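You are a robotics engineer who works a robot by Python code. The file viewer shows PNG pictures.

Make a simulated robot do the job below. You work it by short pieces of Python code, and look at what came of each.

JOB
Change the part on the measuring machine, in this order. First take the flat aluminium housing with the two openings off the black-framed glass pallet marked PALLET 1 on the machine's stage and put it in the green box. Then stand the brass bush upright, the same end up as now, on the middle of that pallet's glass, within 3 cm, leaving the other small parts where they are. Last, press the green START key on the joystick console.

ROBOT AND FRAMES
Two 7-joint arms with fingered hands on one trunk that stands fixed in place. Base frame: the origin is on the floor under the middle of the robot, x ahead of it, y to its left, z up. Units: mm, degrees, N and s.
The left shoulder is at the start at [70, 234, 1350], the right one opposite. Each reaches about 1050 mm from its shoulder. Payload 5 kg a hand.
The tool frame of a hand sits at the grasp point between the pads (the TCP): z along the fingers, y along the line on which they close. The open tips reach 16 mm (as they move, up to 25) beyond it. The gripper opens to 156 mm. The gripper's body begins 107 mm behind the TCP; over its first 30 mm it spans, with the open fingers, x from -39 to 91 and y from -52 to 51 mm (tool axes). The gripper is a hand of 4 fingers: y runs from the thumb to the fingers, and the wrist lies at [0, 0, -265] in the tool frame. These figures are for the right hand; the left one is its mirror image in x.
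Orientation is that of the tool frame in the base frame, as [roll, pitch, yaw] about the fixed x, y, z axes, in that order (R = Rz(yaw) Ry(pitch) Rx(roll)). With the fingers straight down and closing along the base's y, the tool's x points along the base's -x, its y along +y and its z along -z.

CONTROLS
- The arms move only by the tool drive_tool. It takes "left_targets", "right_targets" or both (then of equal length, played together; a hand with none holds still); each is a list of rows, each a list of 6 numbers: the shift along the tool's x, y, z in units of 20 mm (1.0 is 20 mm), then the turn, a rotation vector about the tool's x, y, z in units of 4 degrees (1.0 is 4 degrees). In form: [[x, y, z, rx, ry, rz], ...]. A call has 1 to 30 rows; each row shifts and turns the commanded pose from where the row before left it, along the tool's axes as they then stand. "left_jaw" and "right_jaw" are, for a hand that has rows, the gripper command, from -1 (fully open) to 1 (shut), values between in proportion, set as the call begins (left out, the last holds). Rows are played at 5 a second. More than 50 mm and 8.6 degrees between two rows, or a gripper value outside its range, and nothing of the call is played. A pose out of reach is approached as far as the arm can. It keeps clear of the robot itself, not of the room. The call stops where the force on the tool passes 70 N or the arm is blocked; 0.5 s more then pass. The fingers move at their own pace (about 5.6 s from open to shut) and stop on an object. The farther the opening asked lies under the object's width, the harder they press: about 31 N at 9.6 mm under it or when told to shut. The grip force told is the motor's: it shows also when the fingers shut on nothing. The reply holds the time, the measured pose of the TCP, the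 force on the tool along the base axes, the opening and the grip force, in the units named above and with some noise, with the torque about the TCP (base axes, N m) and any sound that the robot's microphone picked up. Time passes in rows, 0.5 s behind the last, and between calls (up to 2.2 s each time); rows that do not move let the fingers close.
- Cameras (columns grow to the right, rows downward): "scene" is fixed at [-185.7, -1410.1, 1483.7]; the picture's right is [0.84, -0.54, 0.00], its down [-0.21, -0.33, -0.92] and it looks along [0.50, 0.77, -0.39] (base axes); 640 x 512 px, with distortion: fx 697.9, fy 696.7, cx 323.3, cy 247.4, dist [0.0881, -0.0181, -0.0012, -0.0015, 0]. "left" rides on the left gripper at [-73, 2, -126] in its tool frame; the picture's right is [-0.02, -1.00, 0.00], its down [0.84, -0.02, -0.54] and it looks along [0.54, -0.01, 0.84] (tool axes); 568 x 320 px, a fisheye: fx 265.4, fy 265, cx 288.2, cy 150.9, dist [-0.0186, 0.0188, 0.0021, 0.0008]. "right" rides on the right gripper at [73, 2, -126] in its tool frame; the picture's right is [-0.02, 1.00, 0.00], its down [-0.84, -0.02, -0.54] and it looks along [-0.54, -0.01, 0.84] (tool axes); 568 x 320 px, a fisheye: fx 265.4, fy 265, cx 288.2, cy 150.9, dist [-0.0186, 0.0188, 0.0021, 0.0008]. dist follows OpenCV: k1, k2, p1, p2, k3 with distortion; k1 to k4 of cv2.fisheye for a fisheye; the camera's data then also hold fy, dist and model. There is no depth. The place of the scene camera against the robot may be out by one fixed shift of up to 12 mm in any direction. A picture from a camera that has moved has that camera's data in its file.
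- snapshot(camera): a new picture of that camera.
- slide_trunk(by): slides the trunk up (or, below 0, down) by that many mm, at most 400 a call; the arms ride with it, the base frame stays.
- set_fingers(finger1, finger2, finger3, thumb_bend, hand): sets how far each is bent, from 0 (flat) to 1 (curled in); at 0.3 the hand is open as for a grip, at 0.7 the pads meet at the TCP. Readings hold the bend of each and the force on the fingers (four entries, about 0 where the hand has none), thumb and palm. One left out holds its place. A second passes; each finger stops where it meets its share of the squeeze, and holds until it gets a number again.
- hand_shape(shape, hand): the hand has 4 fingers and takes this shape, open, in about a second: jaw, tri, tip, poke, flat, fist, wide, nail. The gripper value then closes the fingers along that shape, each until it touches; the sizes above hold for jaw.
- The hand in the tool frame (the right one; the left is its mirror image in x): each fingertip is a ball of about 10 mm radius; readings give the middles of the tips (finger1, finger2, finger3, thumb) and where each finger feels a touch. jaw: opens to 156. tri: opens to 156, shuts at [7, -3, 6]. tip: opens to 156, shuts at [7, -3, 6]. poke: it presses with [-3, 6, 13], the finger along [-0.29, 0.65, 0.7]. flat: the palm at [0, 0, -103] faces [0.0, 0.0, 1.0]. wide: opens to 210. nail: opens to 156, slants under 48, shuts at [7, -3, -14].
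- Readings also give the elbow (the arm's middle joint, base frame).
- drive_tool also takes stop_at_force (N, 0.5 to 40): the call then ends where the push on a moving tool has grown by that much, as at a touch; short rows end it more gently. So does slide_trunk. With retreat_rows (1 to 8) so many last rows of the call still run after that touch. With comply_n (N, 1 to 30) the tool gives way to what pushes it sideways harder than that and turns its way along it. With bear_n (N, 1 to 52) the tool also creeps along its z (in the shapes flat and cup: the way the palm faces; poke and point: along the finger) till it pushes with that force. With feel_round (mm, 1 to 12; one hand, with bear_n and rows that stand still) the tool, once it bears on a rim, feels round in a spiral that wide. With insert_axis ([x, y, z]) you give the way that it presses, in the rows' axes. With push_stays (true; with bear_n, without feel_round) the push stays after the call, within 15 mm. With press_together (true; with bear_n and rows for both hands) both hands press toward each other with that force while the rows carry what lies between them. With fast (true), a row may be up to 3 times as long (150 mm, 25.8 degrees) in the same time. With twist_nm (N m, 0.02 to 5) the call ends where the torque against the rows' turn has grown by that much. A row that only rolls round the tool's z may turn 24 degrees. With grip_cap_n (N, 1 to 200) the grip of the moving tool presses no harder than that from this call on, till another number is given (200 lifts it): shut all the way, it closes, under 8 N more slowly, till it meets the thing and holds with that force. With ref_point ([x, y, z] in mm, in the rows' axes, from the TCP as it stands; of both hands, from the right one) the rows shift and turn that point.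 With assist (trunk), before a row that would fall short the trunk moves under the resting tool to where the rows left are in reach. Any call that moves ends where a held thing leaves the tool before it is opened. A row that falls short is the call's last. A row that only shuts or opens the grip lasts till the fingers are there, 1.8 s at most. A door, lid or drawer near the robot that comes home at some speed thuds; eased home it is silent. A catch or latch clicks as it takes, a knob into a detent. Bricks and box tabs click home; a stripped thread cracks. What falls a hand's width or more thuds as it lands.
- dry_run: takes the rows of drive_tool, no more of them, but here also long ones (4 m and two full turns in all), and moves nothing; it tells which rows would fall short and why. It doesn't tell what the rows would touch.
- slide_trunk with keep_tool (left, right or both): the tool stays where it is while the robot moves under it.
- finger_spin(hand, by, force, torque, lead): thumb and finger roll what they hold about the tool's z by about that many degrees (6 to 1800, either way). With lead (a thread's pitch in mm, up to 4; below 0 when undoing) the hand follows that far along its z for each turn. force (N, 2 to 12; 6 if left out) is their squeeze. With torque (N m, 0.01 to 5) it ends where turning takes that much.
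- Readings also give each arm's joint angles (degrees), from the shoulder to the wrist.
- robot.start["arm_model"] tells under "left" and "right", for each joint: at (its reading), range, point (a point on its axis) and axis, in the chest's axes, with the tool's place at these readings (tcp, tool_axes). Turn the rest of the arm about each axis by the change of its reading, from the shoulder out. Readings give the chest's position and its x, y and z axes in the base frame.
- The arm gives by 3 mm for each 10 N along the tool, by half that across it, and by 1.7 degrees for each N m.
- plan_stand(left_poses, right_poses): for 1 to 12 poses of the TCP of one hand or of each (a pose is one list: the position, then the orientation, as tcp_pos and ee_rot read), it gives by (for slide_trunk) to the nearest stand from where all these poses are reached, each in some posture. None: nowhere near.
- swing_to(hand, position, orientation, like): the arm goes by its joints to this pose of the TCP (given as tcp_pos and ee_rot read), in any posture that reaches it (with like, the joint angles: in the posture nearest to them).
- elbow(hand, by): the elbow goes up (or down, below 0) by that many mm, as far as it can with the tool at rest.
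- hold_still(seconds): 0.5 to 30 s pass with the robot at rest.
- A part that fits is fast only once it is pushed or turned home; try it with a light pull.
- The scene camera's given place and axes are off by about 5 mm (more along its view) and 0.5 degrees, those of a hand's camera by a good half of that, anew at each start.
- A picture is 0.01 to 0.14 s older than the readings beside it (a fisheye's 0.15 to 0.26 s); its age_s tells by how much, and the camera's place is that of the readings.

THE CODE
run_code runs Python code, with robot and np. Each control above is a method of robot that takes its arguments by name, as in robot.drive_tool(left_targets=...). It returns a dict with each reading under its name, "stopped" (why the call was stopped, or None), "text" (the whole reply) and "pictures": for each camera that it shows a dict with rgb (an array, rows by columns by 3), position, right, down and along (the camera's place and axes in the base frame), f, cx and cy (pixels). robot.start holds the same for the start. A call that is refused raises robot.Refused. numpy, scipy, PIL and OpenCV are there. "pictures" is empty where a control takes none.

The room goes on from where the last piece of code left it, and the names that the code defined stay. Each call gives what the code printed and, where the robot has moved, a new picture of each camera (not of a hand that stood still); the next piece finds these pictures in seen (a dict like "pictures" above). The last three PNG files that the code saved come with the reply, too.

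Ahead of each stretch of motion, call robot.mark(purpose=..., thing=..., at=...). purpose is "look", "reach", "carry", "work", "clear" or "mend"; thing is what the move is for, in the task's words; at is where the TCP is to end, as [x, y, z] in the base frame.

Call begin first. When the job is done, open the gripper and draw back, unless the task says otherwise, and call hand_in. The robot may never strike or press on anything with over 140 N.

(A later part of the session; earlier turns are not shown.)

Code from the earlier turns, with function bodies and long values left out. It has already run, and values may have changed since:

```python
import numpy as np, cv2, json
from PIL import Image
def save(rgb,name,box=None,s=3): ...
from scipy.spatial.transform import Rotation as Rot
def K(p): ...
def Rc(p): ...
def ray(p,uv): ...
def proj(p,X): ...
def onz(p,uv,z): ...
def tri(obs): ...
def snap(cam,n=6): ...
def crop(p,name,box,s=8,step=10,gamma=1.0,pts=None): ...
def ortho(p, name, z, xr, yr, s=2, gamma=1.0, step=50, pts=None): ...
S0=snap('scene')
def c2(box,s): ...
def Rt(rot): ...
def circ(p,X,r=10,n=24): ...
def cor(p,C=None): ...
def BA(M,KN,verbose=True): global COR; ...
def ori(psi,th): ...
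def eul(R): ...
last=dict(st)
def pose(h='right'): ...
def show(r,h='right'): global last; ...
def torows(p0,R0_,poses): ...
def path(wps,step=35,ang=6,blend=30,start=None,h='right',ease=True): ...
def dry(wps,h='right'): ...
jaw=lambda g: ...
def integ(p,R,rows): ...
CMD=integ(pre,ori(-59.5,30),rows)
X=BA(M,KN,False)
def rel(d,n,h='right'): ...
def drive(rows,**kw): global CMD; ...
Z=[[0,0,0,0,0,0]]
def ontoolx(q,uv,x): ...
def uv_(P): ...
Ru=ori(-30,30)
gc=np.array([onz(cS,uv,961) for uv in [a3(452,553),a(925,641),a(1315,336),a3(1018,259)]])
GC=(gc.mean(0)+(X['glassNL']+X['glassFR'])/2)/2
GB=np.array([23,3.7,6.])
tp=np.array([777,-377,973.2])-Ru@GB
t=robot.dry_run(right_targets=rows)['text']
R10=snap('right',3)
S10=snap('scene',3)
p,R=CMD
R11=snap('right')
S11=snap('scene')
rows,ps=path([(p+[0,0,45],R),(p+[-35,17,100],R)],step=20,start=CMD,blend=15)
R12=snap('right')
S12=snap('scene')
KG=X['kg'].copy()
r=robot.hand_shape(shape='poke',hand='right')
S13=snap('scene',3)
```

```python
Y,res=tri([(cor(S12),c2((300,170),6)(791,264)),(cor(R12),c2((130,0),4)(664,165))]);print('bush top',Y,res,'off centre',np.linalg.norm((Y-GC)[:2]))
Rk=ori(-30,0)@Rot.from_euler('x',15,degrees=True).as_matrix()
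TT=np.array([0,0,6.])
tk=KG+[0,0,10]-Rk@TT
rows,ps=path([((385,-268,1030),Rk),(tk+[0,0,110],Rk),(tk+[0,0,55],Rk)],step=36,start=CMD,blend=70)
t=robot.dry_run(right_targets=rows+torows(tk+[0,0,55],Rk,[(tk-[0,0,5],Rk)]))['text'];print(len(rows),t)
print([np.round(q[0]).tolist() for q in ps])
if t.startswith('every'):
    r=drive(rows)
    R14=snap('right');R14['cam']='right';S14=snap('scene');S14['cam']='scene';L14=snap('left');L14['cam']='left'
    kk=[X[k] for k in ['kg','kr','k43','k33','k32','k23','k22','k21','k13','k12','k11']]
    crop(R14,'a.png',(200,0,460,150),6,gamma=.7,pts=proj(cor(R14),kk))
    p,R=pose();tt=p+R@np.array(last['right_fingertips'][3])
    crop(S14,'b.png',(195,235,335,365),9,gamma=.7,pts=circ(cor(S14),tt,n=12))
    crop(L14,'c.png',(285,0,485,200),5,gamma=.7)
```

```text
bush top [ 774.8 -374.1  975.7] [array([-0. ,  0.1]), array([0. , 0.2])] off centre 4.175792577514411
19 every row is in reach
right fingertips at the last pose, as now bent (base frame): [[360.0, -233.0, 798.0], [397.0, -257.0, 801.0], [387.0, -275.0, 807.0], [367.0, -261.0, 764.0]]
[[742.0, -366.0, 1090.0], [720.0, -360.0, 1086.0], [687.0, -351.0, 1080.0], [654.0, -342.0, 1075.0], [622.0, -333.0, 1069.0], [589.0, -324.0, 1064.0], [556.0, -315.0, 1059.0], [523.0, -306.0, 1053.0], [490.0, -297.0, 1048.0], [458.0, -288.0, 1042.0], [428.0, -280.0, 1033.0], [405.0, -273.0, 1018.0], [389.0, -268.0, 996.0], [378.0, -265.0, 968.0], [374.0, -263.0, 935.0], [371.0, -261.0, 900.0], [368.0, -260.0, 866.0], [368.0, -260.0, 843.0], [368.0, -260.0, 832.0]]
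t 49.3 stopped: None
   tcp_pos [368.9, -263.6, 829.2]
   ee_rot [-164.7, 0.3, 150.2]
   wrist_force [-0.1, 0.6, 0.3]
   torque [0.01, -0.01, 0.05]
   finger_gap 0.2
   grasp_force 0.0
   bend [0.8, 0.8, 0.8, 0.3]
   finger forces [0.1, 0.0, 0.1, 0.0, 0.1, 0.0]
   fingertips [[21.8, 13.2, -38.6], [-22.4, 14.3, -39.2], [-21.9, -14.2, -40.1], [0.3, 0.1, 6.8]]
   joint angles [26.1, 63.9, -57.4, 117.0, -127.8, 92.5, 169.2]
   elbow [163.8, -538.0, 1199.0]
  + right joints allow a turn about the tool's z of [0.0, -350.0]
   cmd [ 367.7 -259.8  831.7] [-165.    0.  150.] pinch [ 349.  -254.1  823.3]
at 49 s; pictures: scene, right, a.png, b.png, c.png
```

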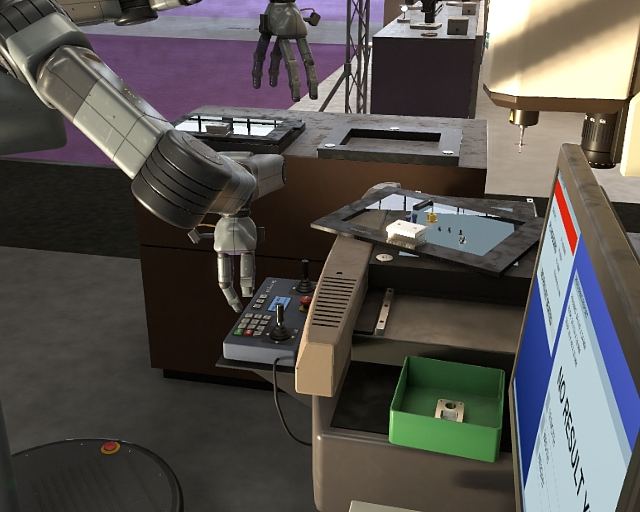

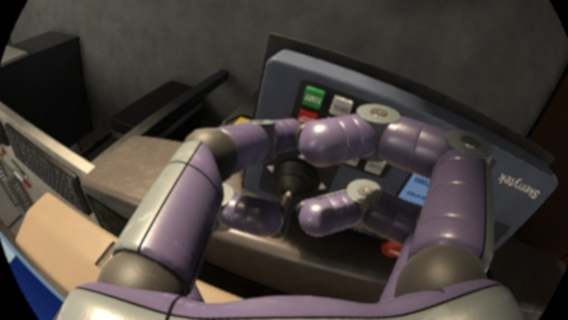

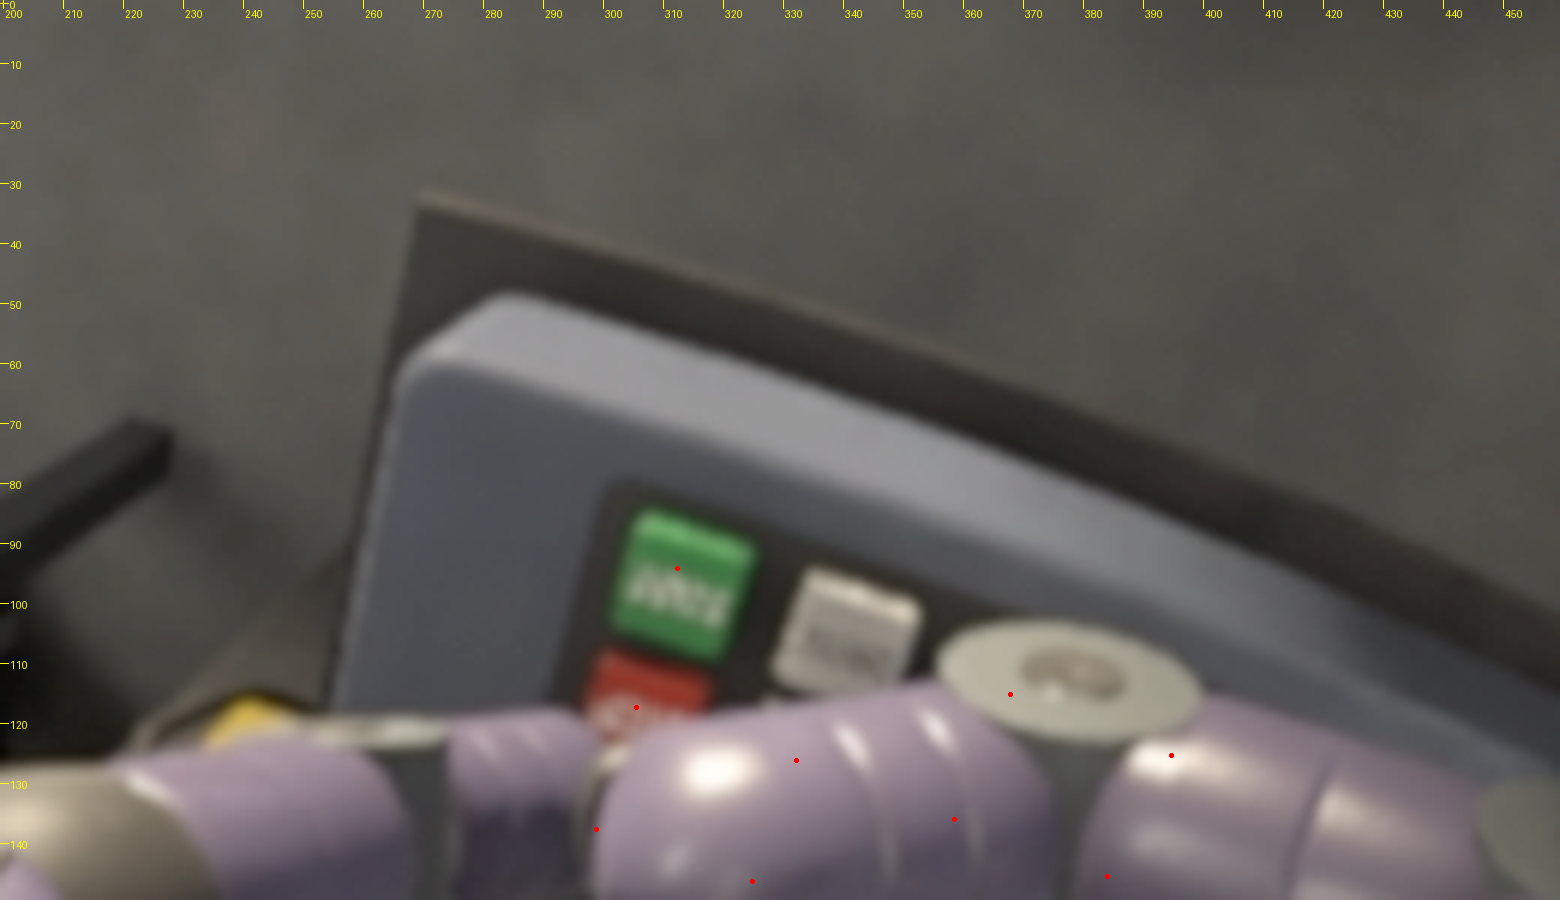

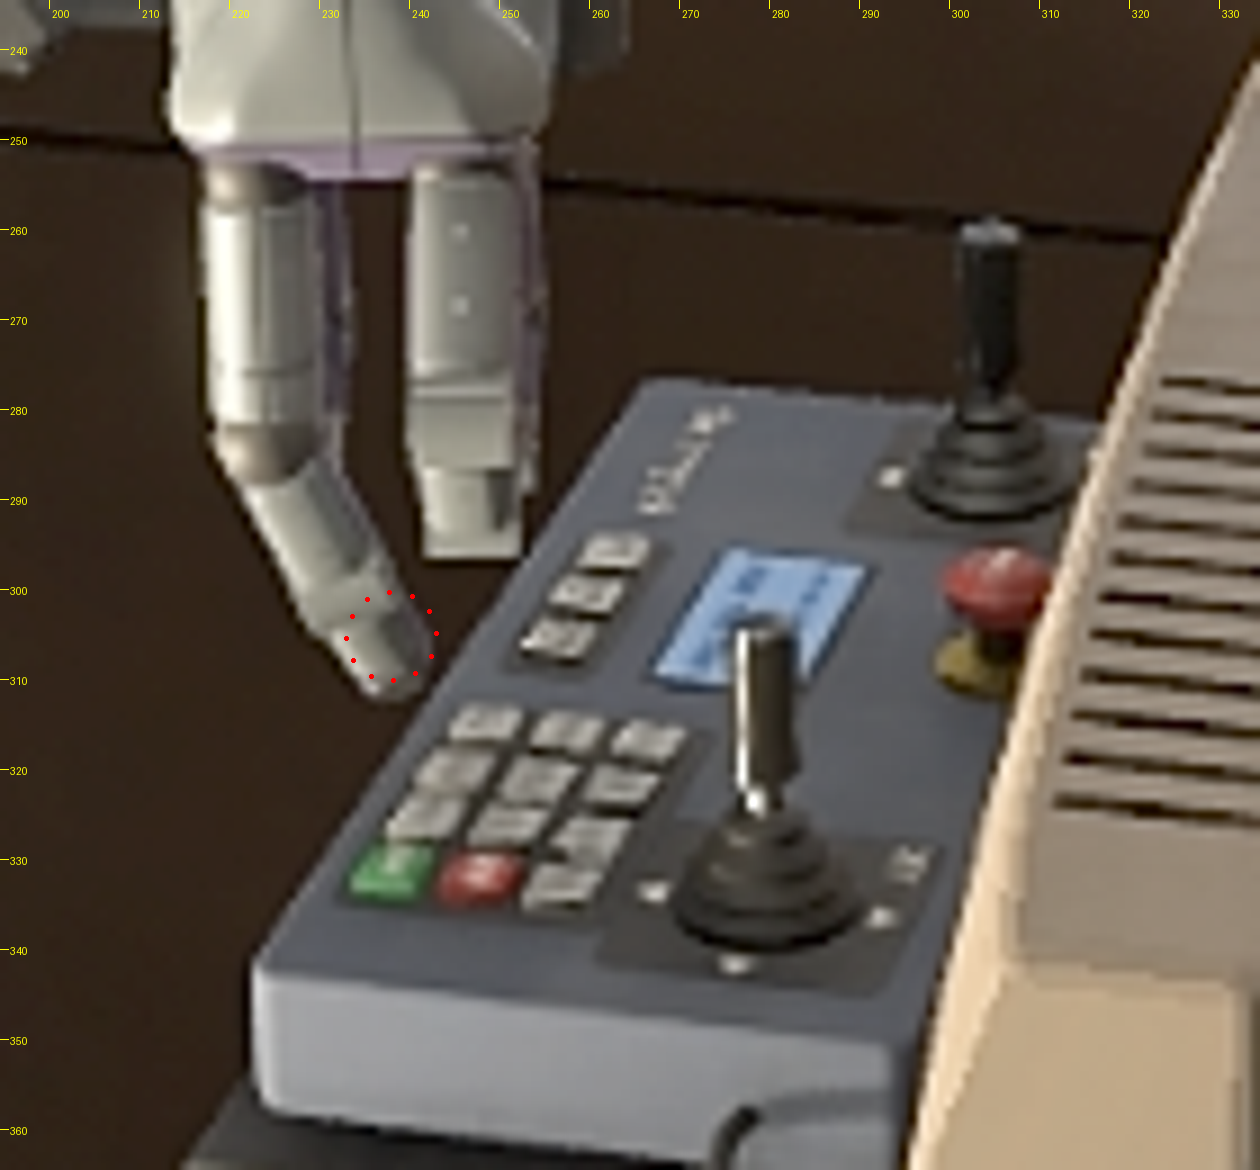

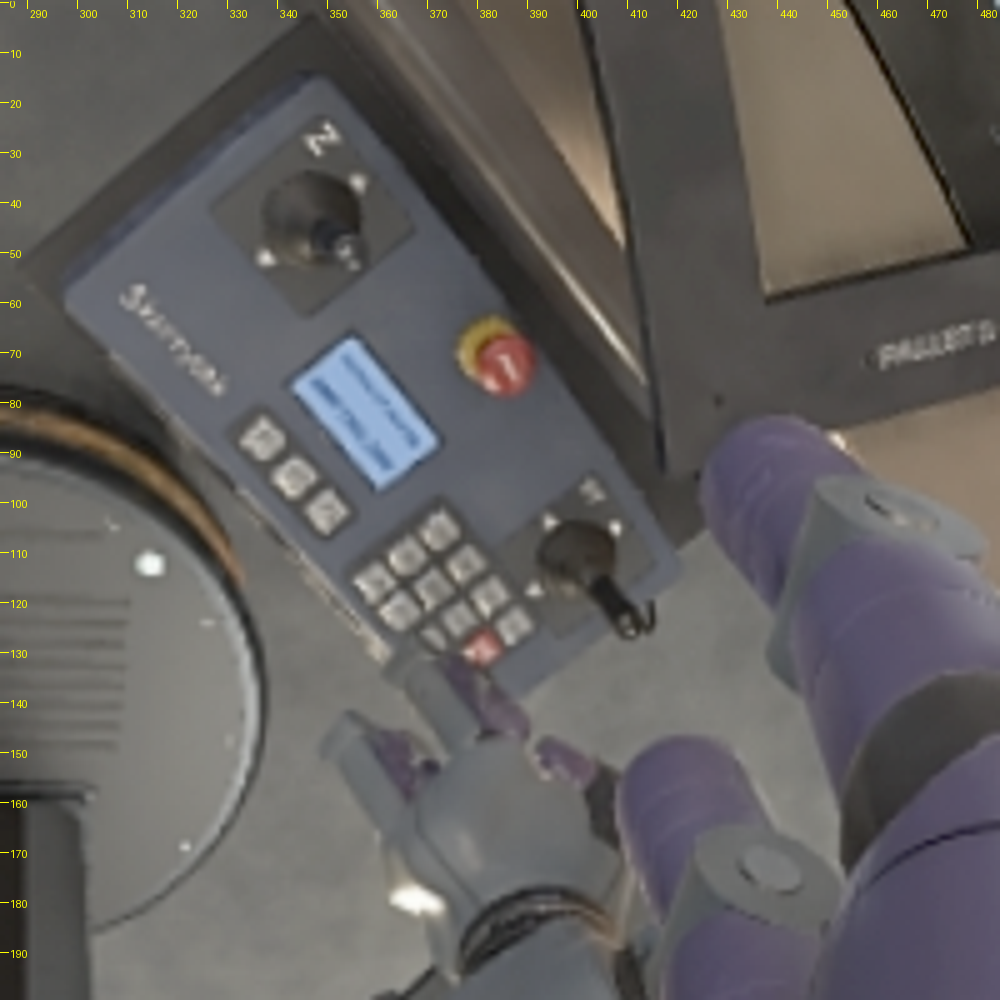

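```python
f1=c2((200,0),6);f2=c2((195,235),9)
Y,res=tri([(cor(S14),f2(392,868)),(cor(R14),f1(680,597))]);print(Y,res)
for z in (761,763,765): print(z,onz(cor(R14),[f1(680,597),f1(842,652)],z))
KG=Y.copy()
Rk=ori(-25,0)@Rot.from_euler('x',15,degrees=True).as_matrix()
tk=KG+[0,0,11]-Rk@TT
robot.mark(purpose="reach",thing="green START key",at=(tk+[0,0,12]).tolist())
if np.linalg.norm(KG-X['kg'])<7:
    rows,ps=path([(tk+[0,1,13],Rk)],step=14,start=CMD)
    r=drive(rows)
    p,R=pose();tt=p+R@np.array(last['right_fingertips'][3]);print('tip',tt,tt-KG)
    R15=snap('right');R15['cam']='right';S15=snap('scene');S15['cam']='scene'
    crop(R15,'a.png',(200,50,460,200),5,gamma=.7,pts=proj(cor(R15),[KG,tt]))
    crop(S15,'b.png',(205,280,295,360),12,gamma=.7,pts=np.r_[circ(cor(S15),tt,n=12),[proj(cor(S15),[tt[0],tt[1],KG[2]])]])
```

```text
[ 368.5 -261.9  761.9] [array([ 0.8, -0.4]), array([-0.4, -2.2])]
761 [[ 370.5 -262.8  761. ]
 [ 386.3 -246.7  761. ]]
763 [[ 370.  -262.1  763. ]
 [ 385.6 -246.2  763. ]]
765 [[ 369.5 -261.4  765. ]
 [ 384.9 -245.6  765. ]]
t 50.7 stopped: None
   tcp_pos [370.0, -263.0, 788.1]
   ee_rot [-164.5, 0.2, 154.9]
   wrist_force [-0.1, 0.6, 0.1]
   torque [-0.01, 0.0, -0.02]
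   finger_gap 0.2
   grasp_force 0.0
   bend [0.8, 0.8, 0.8, 0.3]
   finger forces [0.0, 0.0, 0.0, 0.0, 0.1, 0.0]
   fingertips [[21.8, 13.2, -38.6], [-22.4, 14.3, -39.2], [-21.9, -14.2, -40.1], [0.3, 0.1, 6.8]]
   joint angles [25.0, 61.2, -59.9, 113.0, -132.0, 89.3, 164.5]
   elbow [165.0, -527.5, 1180.5]
  + right joints allow a turn about the tool's z of [10.0, -340.0]
   cmd [ 369.2 -259.5  791.7] [-165.    0.  155.] pinch [ 349.4 -255.1  782.2]
tip [ 369.  -264.4  781.5] [ 0.5 -2.6 19.6]
at 51 s; pictures: scene, right, a.png, b.png
```

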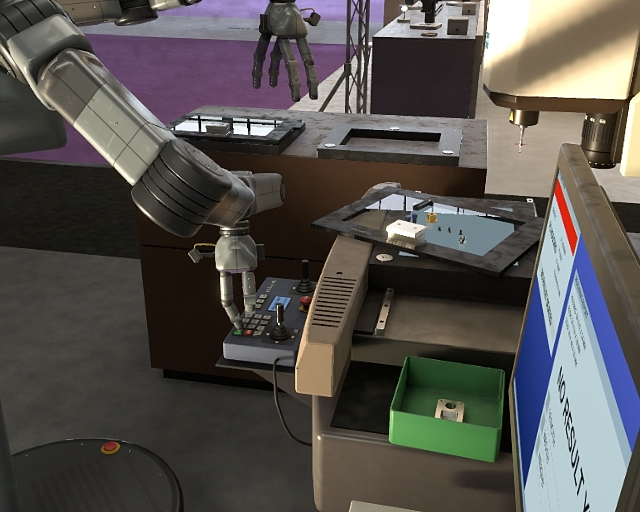

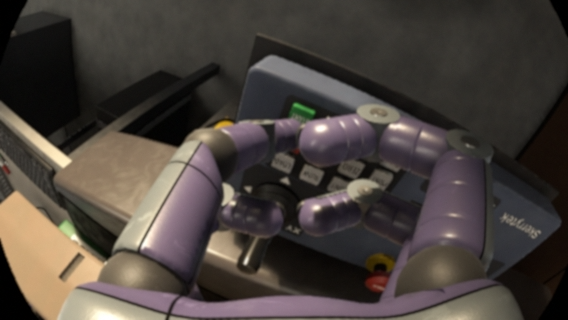

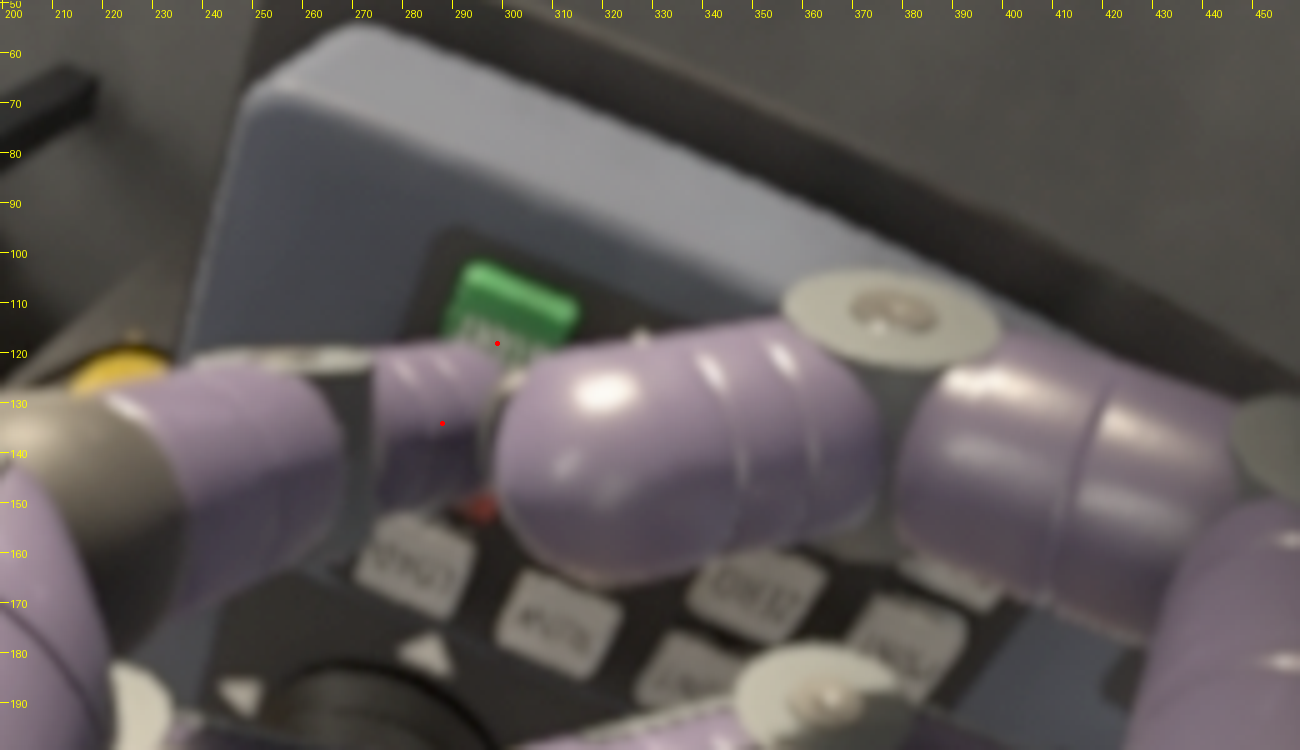

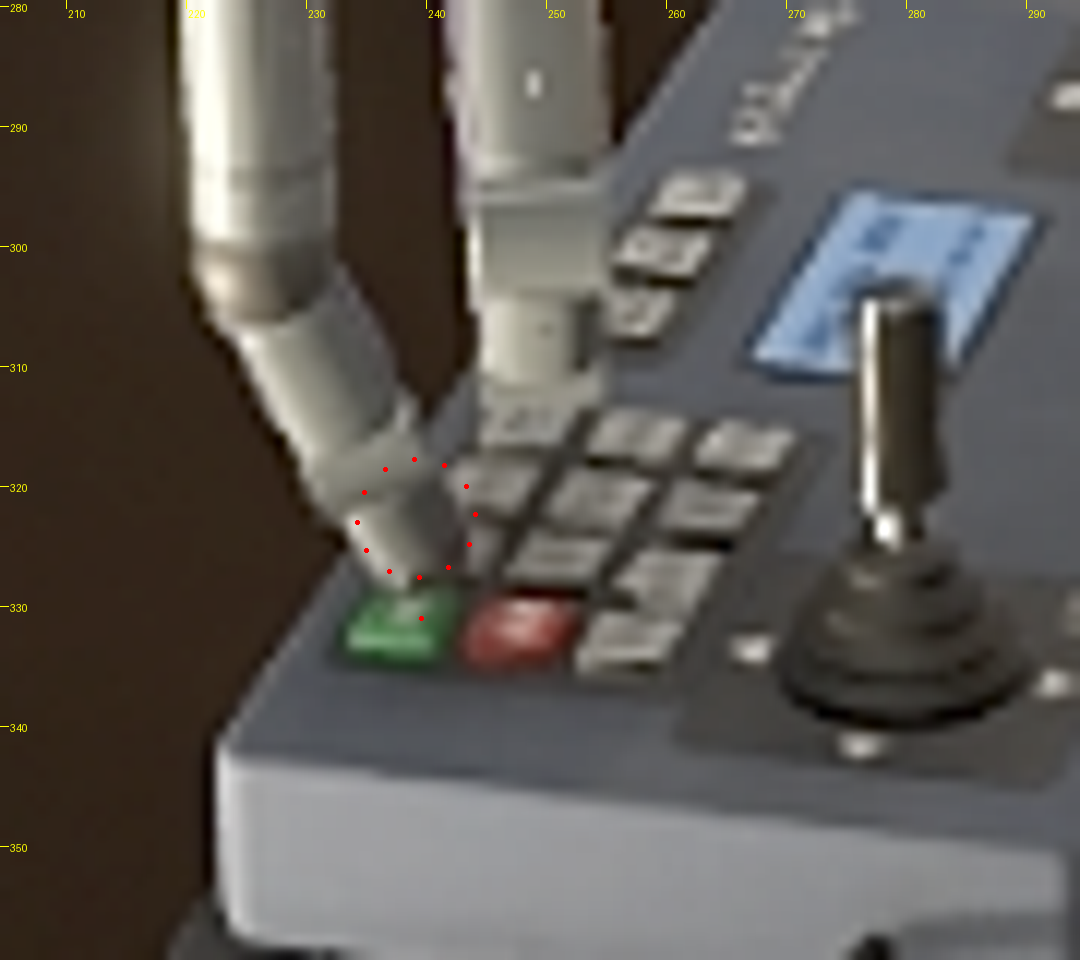

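```python
robot.mark(purpose="work",thing="green START key",at=(tk-[0,0,3]).tolist())
rows=rel([-0.7,1.8,-3],1)+rel([0,0,-18],14)+rel([0,0,36],3)
r=drive(rows,stop_at_force=7,retreat_rows=3)
print(r['text'])
R16=snap('right');R16['cam']='right';S16=snap('scene');S16['cam']='scene';L16=snap('left');L16['cam']='left'
crop(S16,'a.png',(195,255,325,365),8,gamma=.7)
crop(L16,'b.png',(320,45,420,145),8,gamma=.9)
```

```text
t 53.8 stopped: None
   tcp_pos [369.0, -261.9, 816.8]
   ee_rot [-164.6, 0.3, 154.9]
   wrist_force [-0.5, 0.0, 0.6]
   torque [0.01, -0.03, -0.02]
   finger_gap 0.2
   grasp_force 0.1
   bend [0.8, 0.8, 0.8, 0.3]
   finger forces [0.0, 0.1, 0.1, 0.0, 0.0, 0.1]
   fingertips [[21.8, 13.2, -38.6], [-22.4, 14.3, -39.2], [-21.9, -14.2, -40.1], [0.3, 0.1, 6.8]]
   joint angles [25.7, 63.0, -58.3, 116.5, -130.0, 91.7, 165.1]
   elbow [164.9, -533.1, 1192.7]
  + right joints allow a turn about the tool's z of [10.0, -340.0]
  + a touch in row 8; it went on from row 16 
  + heard click
   cmd [ 368.5 -257.8  806.7] [-165.    0.  155.] pinch [ 348.4 -254.   810.9]
time_s: 53.8
left_tcp_pos: [616.4, -33.6, 1203.7]
left_ee_rot: [180.0, 0.0, -179.9]
left_wrist_force: [0.8, -0.3, 0.7]
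left_torque: [0.01, 0.02, 0.01]
left_finger_gap: 156.0
left_grasp_force: 0.0
left_shape: jaw
left_bend: [0.3, 0.3, 0.3, 0.3]
left_finger forces: [0.1, 0.1, 0.1, 0.1, 0.1, 0.0]
left_fingertips: [[-22.3, 88.8, 5.9], [21.8, 87.2, 5.8], [22.2, -88.5, 6.0], [-21.8, -87.6, 6.4]]
left_joint angles: [91.5, 19.9, -76.2, 75.2, -92.3, 104.2, -34.7]
left_elbow: [409.3, 321.6, 1369.8]
right_tcp_pos: [369.0, -261.9, 816.8]
right_ee_rot: [-164.6, 0.3, 154.9]
right_wrist_force: [-0.5, 0.0, 0.6]
right_torque: [0.01, -0.03, -0.02]
right_finger_gap: 0.2
right_grasp_force: 0.1
right_shape: poke
right_bend: [0.8, 0.8, 0.8, 0.3]
right_finger forces: [0.0, 0.1, 0.1, 0.0, 0.0, 0.1]
right_fingertips: [[21.8, 13.2, -38.6], [-22.4, 14.3, -39.2], [-21.9, -14.2, -40.1], [0.3, 0.1, 6.8]]
right_joint angles: [25.7, 63.0, -58.3, 116.5, -130.0, 91.7, 165.1]
right_elbow: [164.9, -533.1, 1192.7]
right joints allow a turn about the tool's z of: [10.0, -340.0]
a touch in row 8; it went on from row 16
trunk travel left (down, up): [-735.0, 205.0]
chest position: [-0.2, 0.4, 1348.9]
chest axes: [[1.0, 0.0, -0.0002], [0.0, 1.0, 0.0002], [0.0002, -0.0002, 1.0]]
heard: click
at 54 s; pictures: scene, right, a.png, b.png
```

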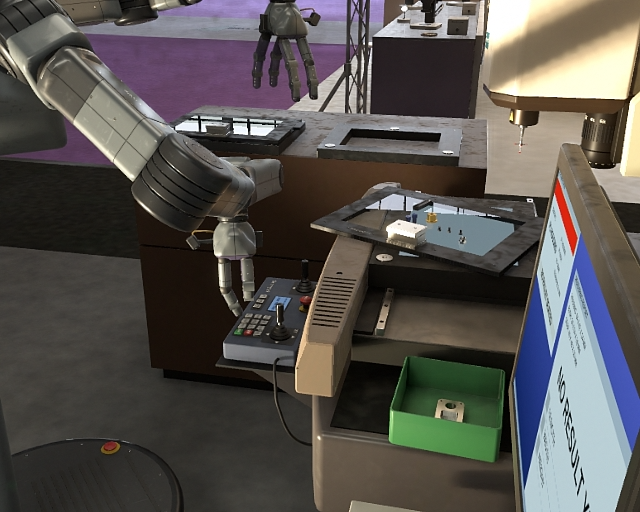

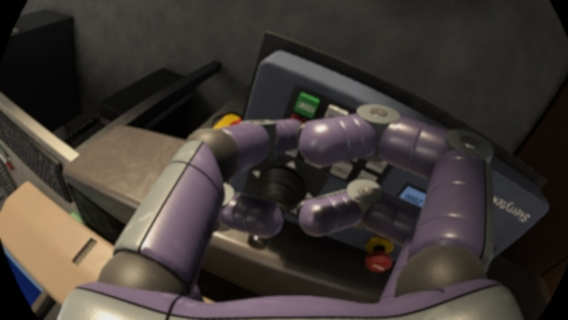

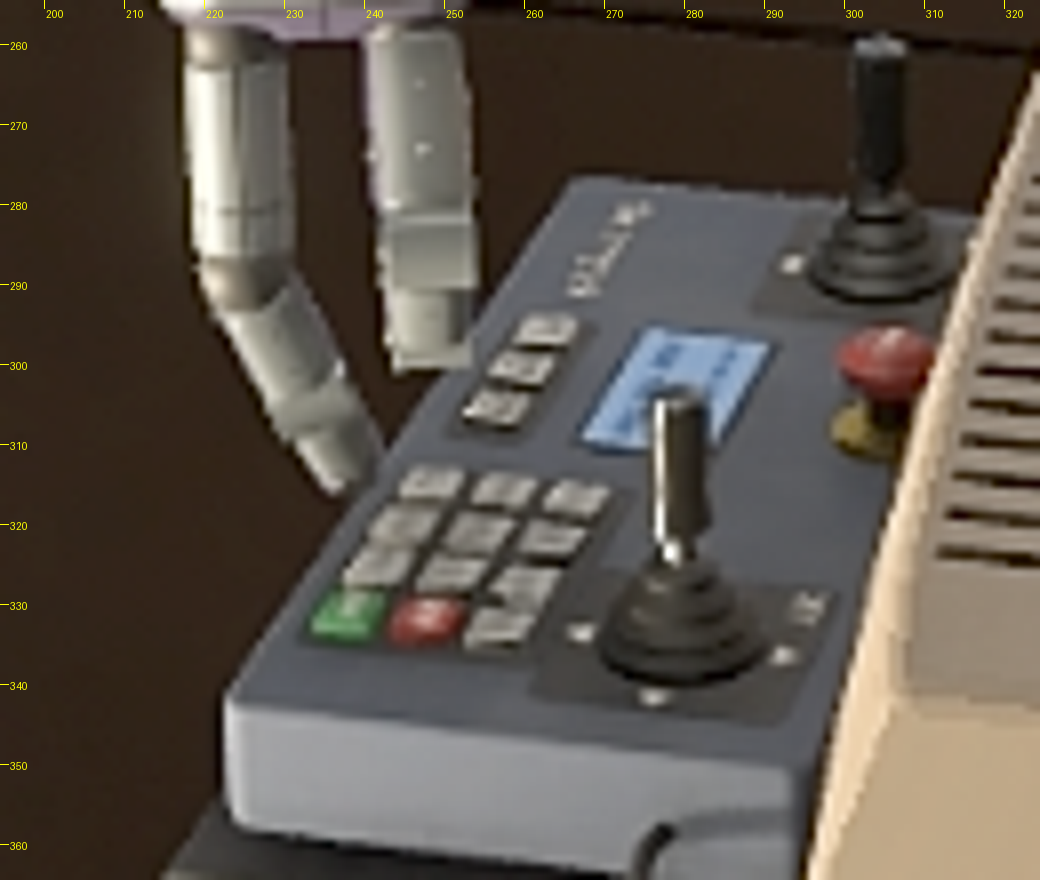

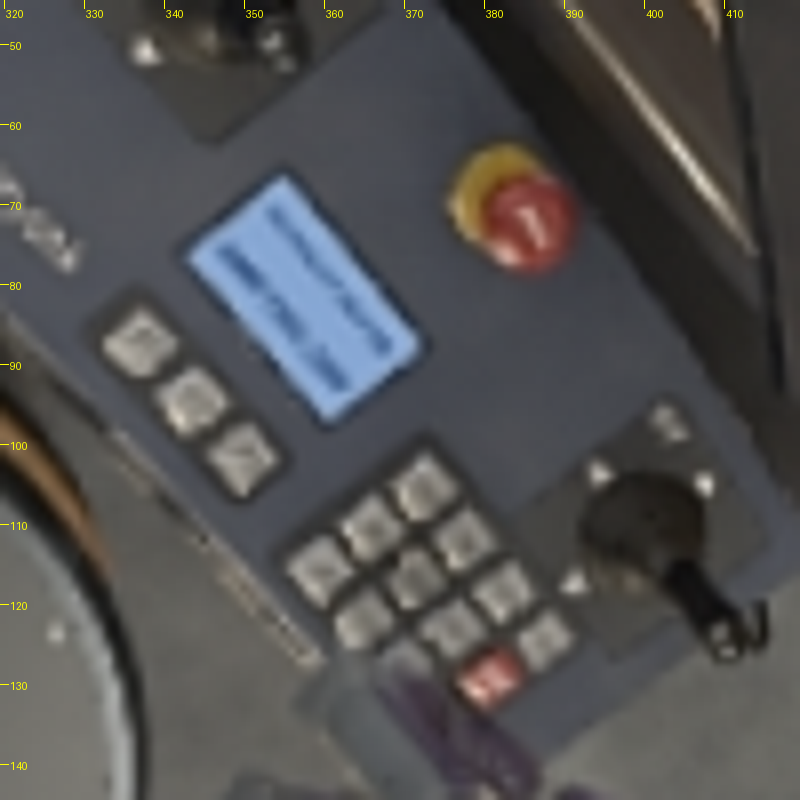

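```python
CMD=pose()
end=np.array([390,-310,1040.])
robot.mark(purpose="clear",thing="green START key",at=end.tolist())
rows,ps=path([(CMD[0]+[0,0,90],ori(-18,0)@Rot.from_euler('x',9,degrees=True).as_matrix()),(end,ori(-8,0))],step=35,start=CMD,blend=40)
t=robot.dry_run(right_targets=rows)['text'];print(t)
if t.startswith('every'):
    r=drive(rows)
    r=robot.hand_shape(shape='jaw',hand='right');show(r)
S17=snap('scene');S17['cam']='scene'
im=np.vstack([S0['rgb'][170:285,300:550],S17['rgb'][170:285,300:550]]);save(im,'a.png',None,5)
im=np.hstack([S0['rgb'][140:512,200:640],S17['rgb'][140:512,200:640]]);save(im,'b.png',None,2)
```

```text
every row is in reach
right fingertips at the last pose, as now bent (base frame): [[370.0, -294.0, 1078.0], [413.0, -300.0, 1078.0], [410.0, -328.0, 1079.0], [390.0, -311.0, 1032.0]]
t 56.2 stopped: None
   tcp_pos [390.2, -310.4, 1038.8]
   ee_rot [179.6, -0.1, 172.1]
   wrist_force [0.7, -0.4, -0.1]
   torque [-0.01, -0.01, 0.01]
   finger_gap 0.2
   grasp_force 0.1
   bend [0.8, 0.8, 0.8, 0.3]
   finger forces [0.1, 0.1, 0.0, 0.0, 0.0, 0.0]
   fingertips [[21.8, 13.2, -38.6], [-22.2, 13.3, -39.0], [-21.9, -14.2, -40.1], [0.3, 0.1, 6.8]]
   joint angles [33.2, 97.9, -42.3, 130.9, -90.4, 78.8, 133.9]
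   elbow [73.3, -584.1, 1385.8]
  + right joints allow a turn about the tool's z of [30.0, -300.0]
   cmd [ 390. -310. 1040.] [180.   0. 172.] pinch [ 368.4 -307.3 1032.8]
t 57.1 stopped: None
   tcp_pos [389.7, -310.4, 1038.8]
   ee_rot [179.7, -0.3, 172.1]
   wrist_force [0.3, -0.4, 0.3]
   torque [0.02, -0.04, -0.02]
   finger_gap 152.7
   grasp_force 0.1
   bend [0.33, 0.33, 0.33, 0.3]
   finger forces [0.1, 0.1, 0.1, 0.0, 0.1, 0.0]
   fingertips [[22.0, 82.6, 7.2], [-21.9, 81.2, 8.4], [-21.5, -82.1, 7.7], [19.5, -81.8, 9.1]]
   joint angles [33.2, 97.9, -42.3, 130.9, -90.4, 78.9, 134.0]
   elbow [73.3, -584.1, 1385.8]
at 57 s; pictures: scene, right, a.png, b.png
```

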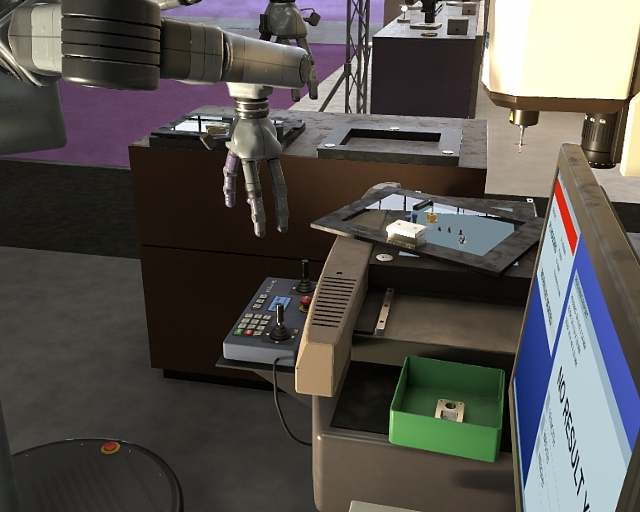

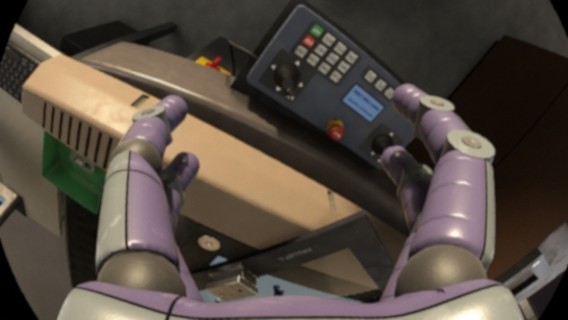

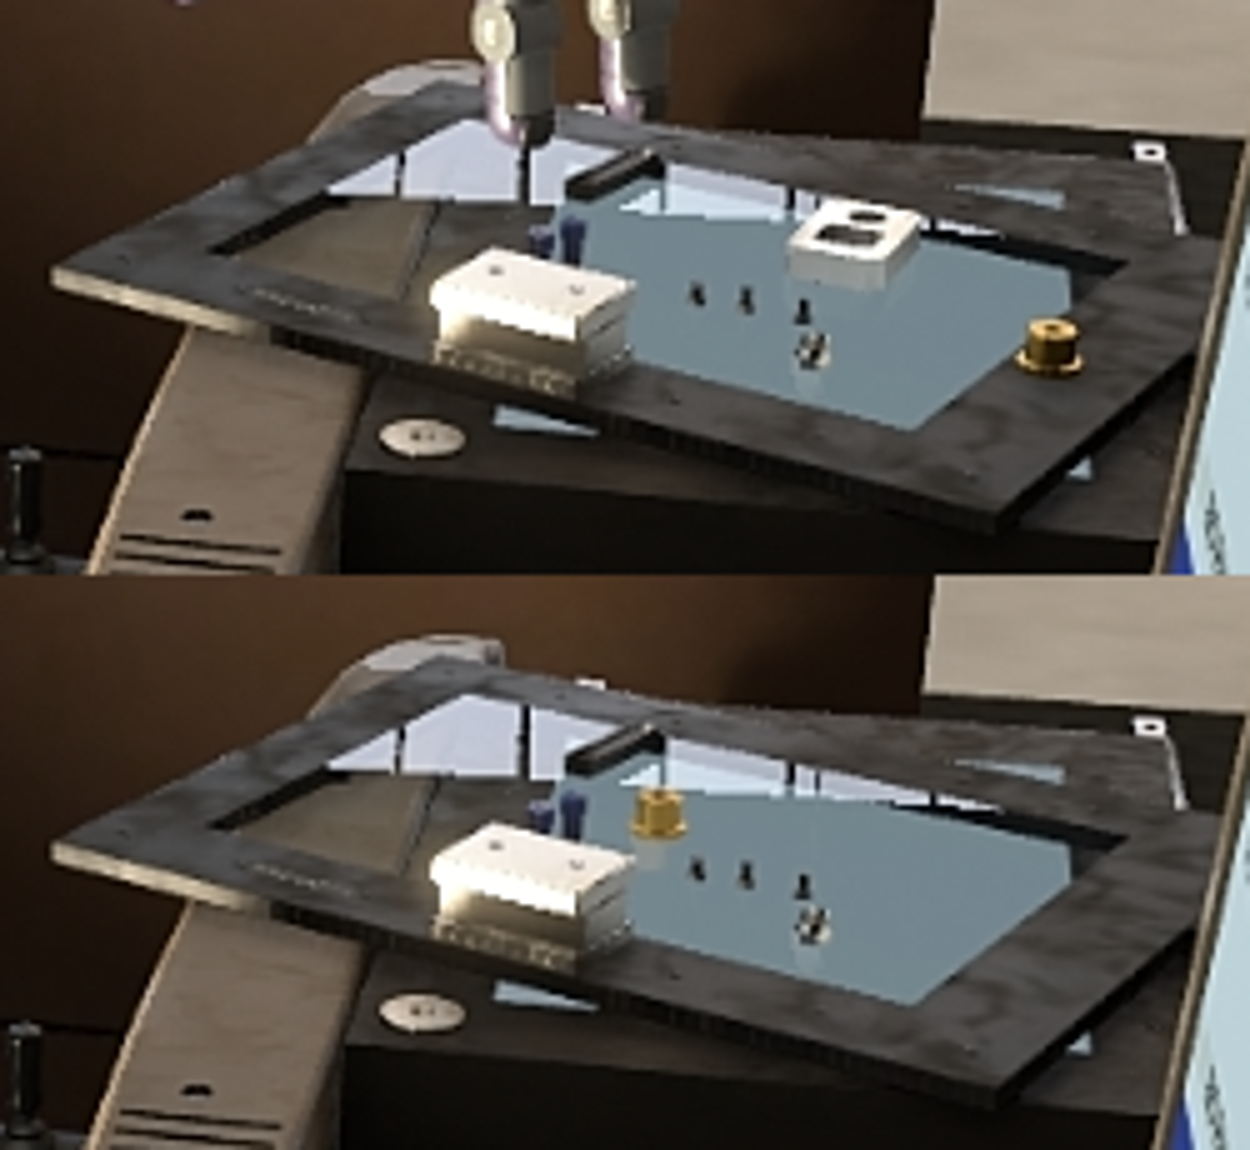

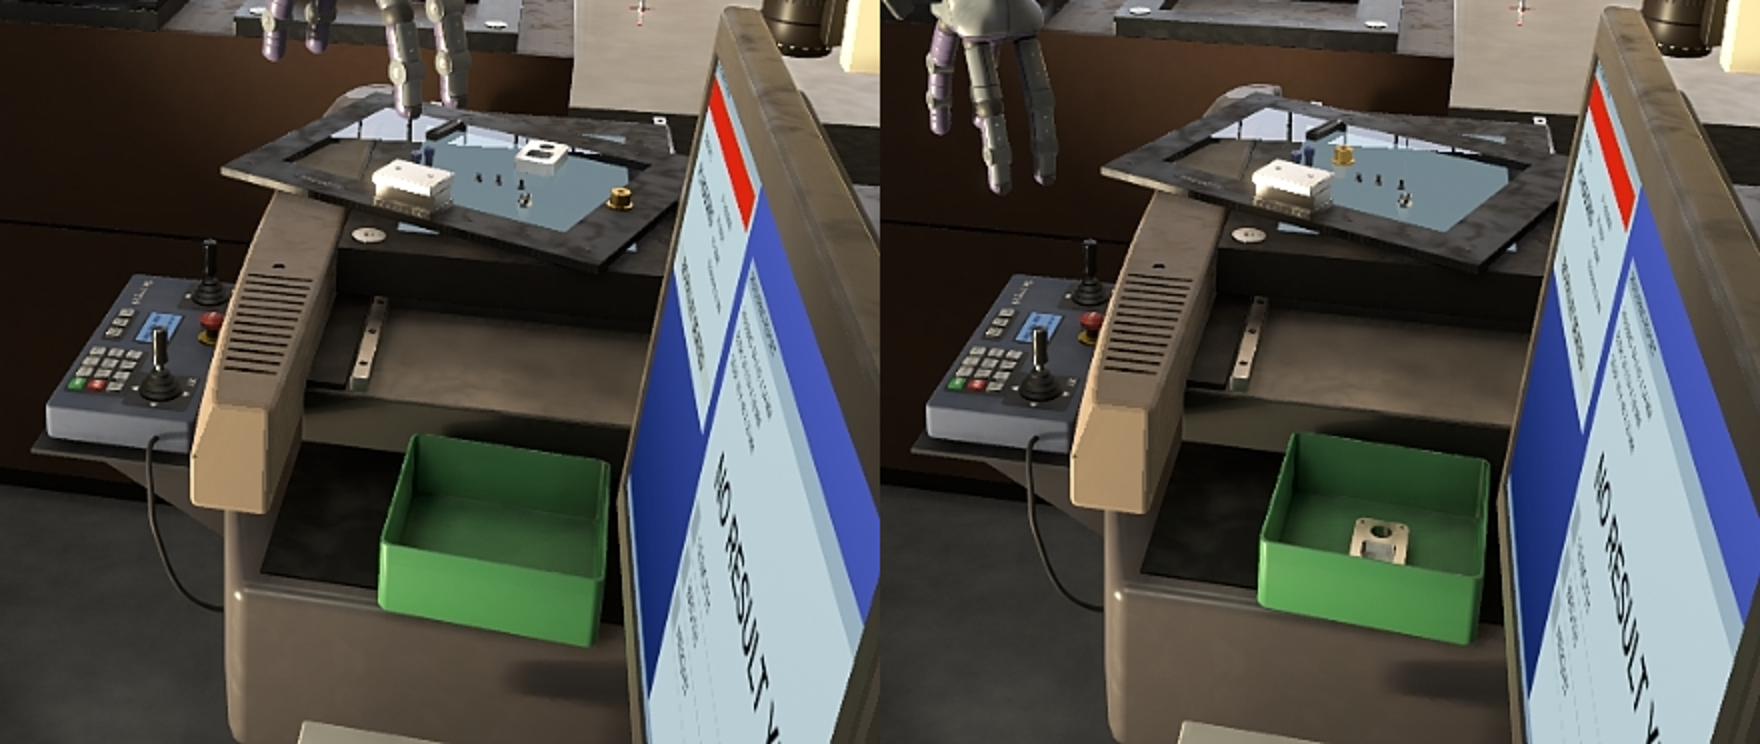

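```python
r=robot.hold_still(seconds=4);print(r.get('heard'),r['right_finger_gap'])
S18=snap('scene');R18=snap('right');R18['cam']='right'
d=np.abs(S18['rgb'].astype(float)-S14['rgb'].astype(float)).max(2)
save(np.clip(d*5,0,255).astype(np.uint8),'a.png',None,2)
Image.fromarray(R18['rgb']).crop((280,15,420,145)).resize((980,910),Image.BICUBIC).rotate(215).save('b.png')
```

```text
None 156.0
at 61 s; pictures: scene, right, a.png, b.png
```

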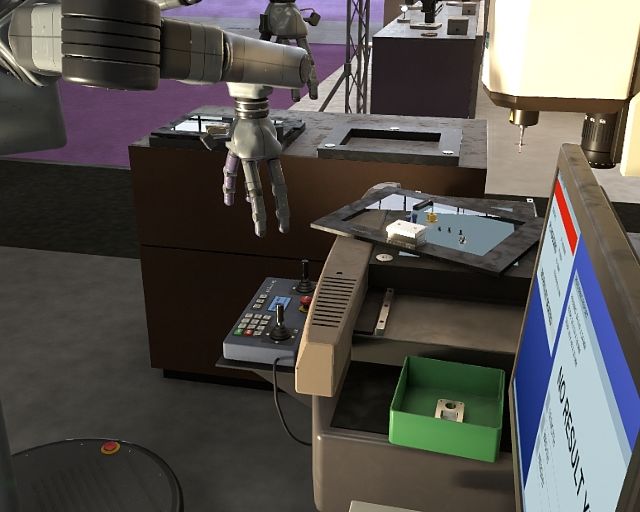

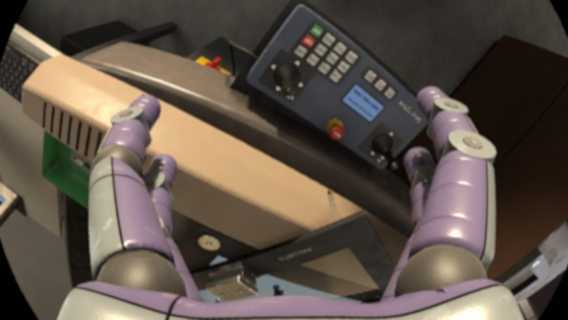

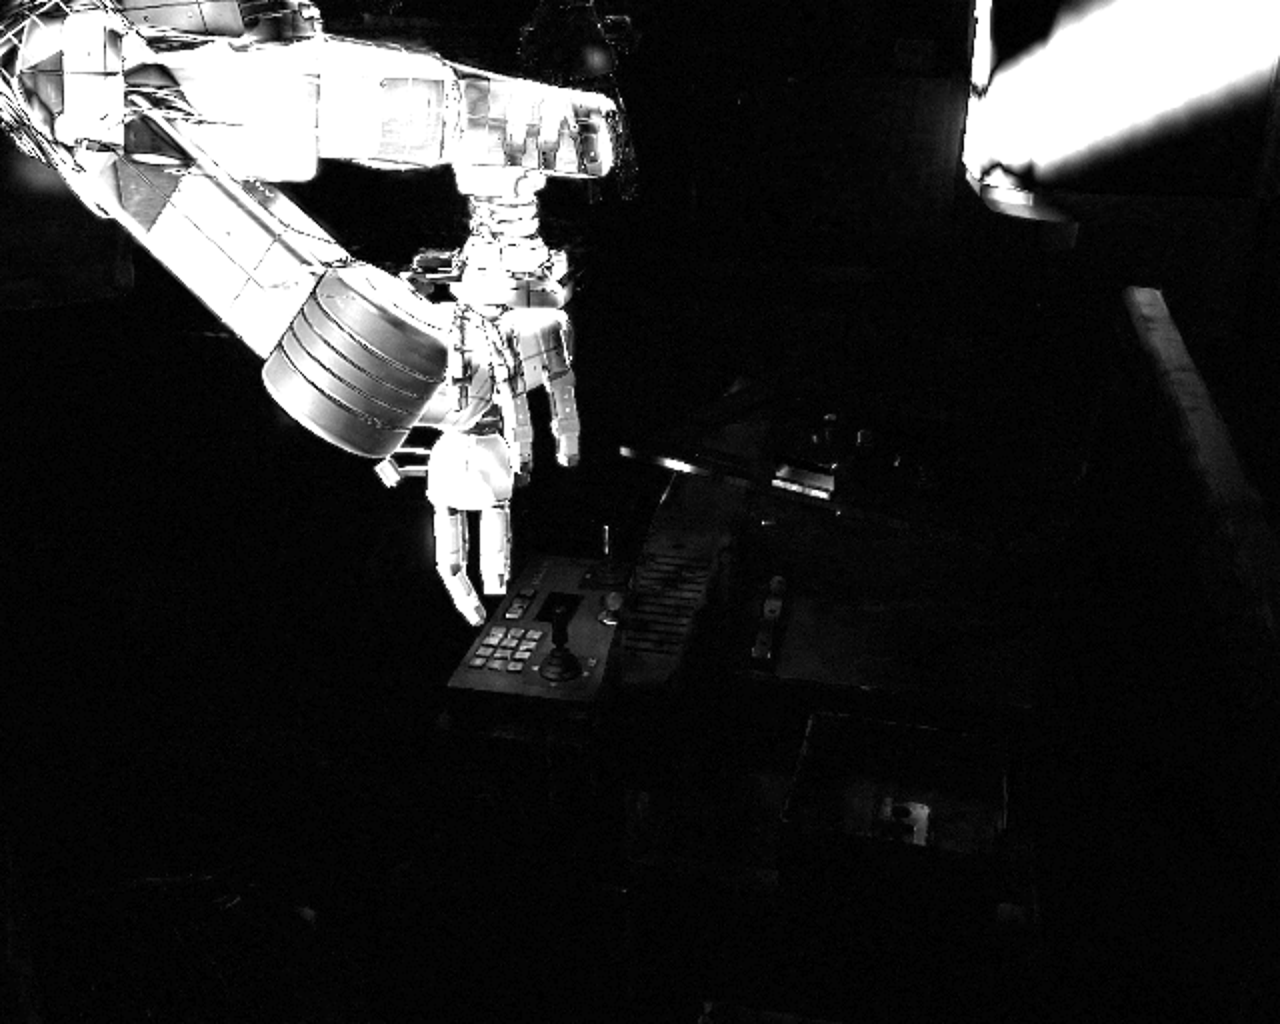

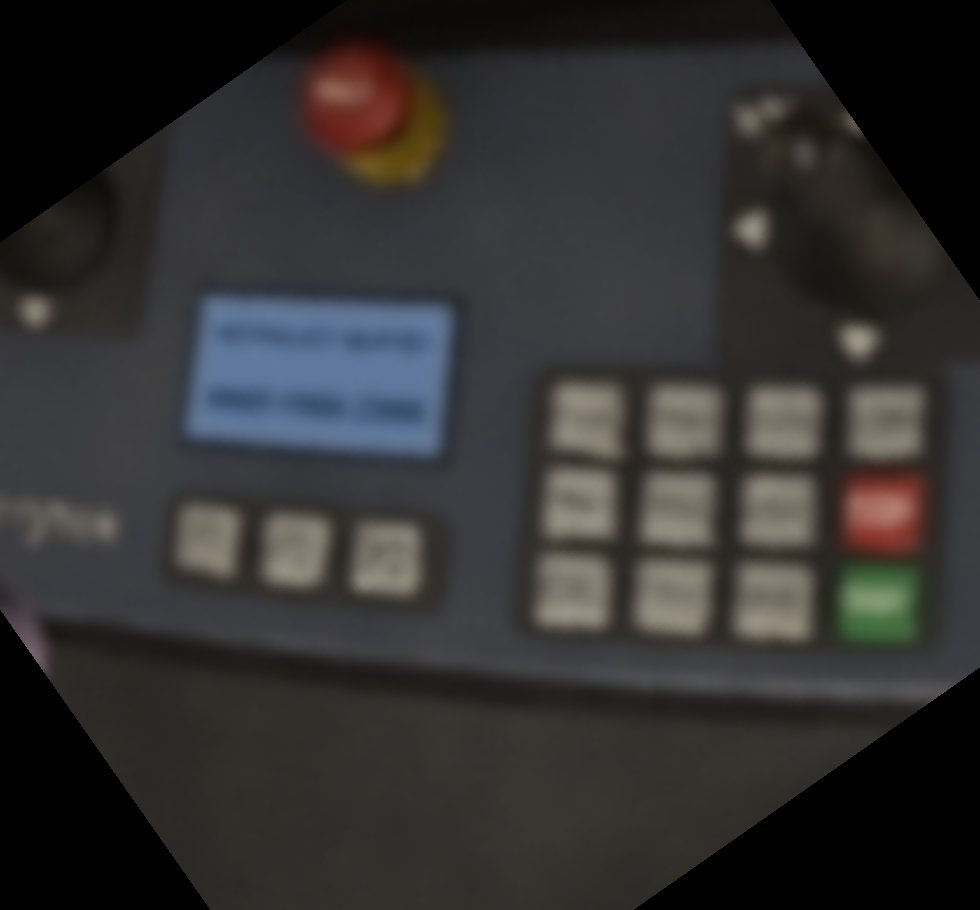

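Request:
hand_in()

```text
Handed in.
```

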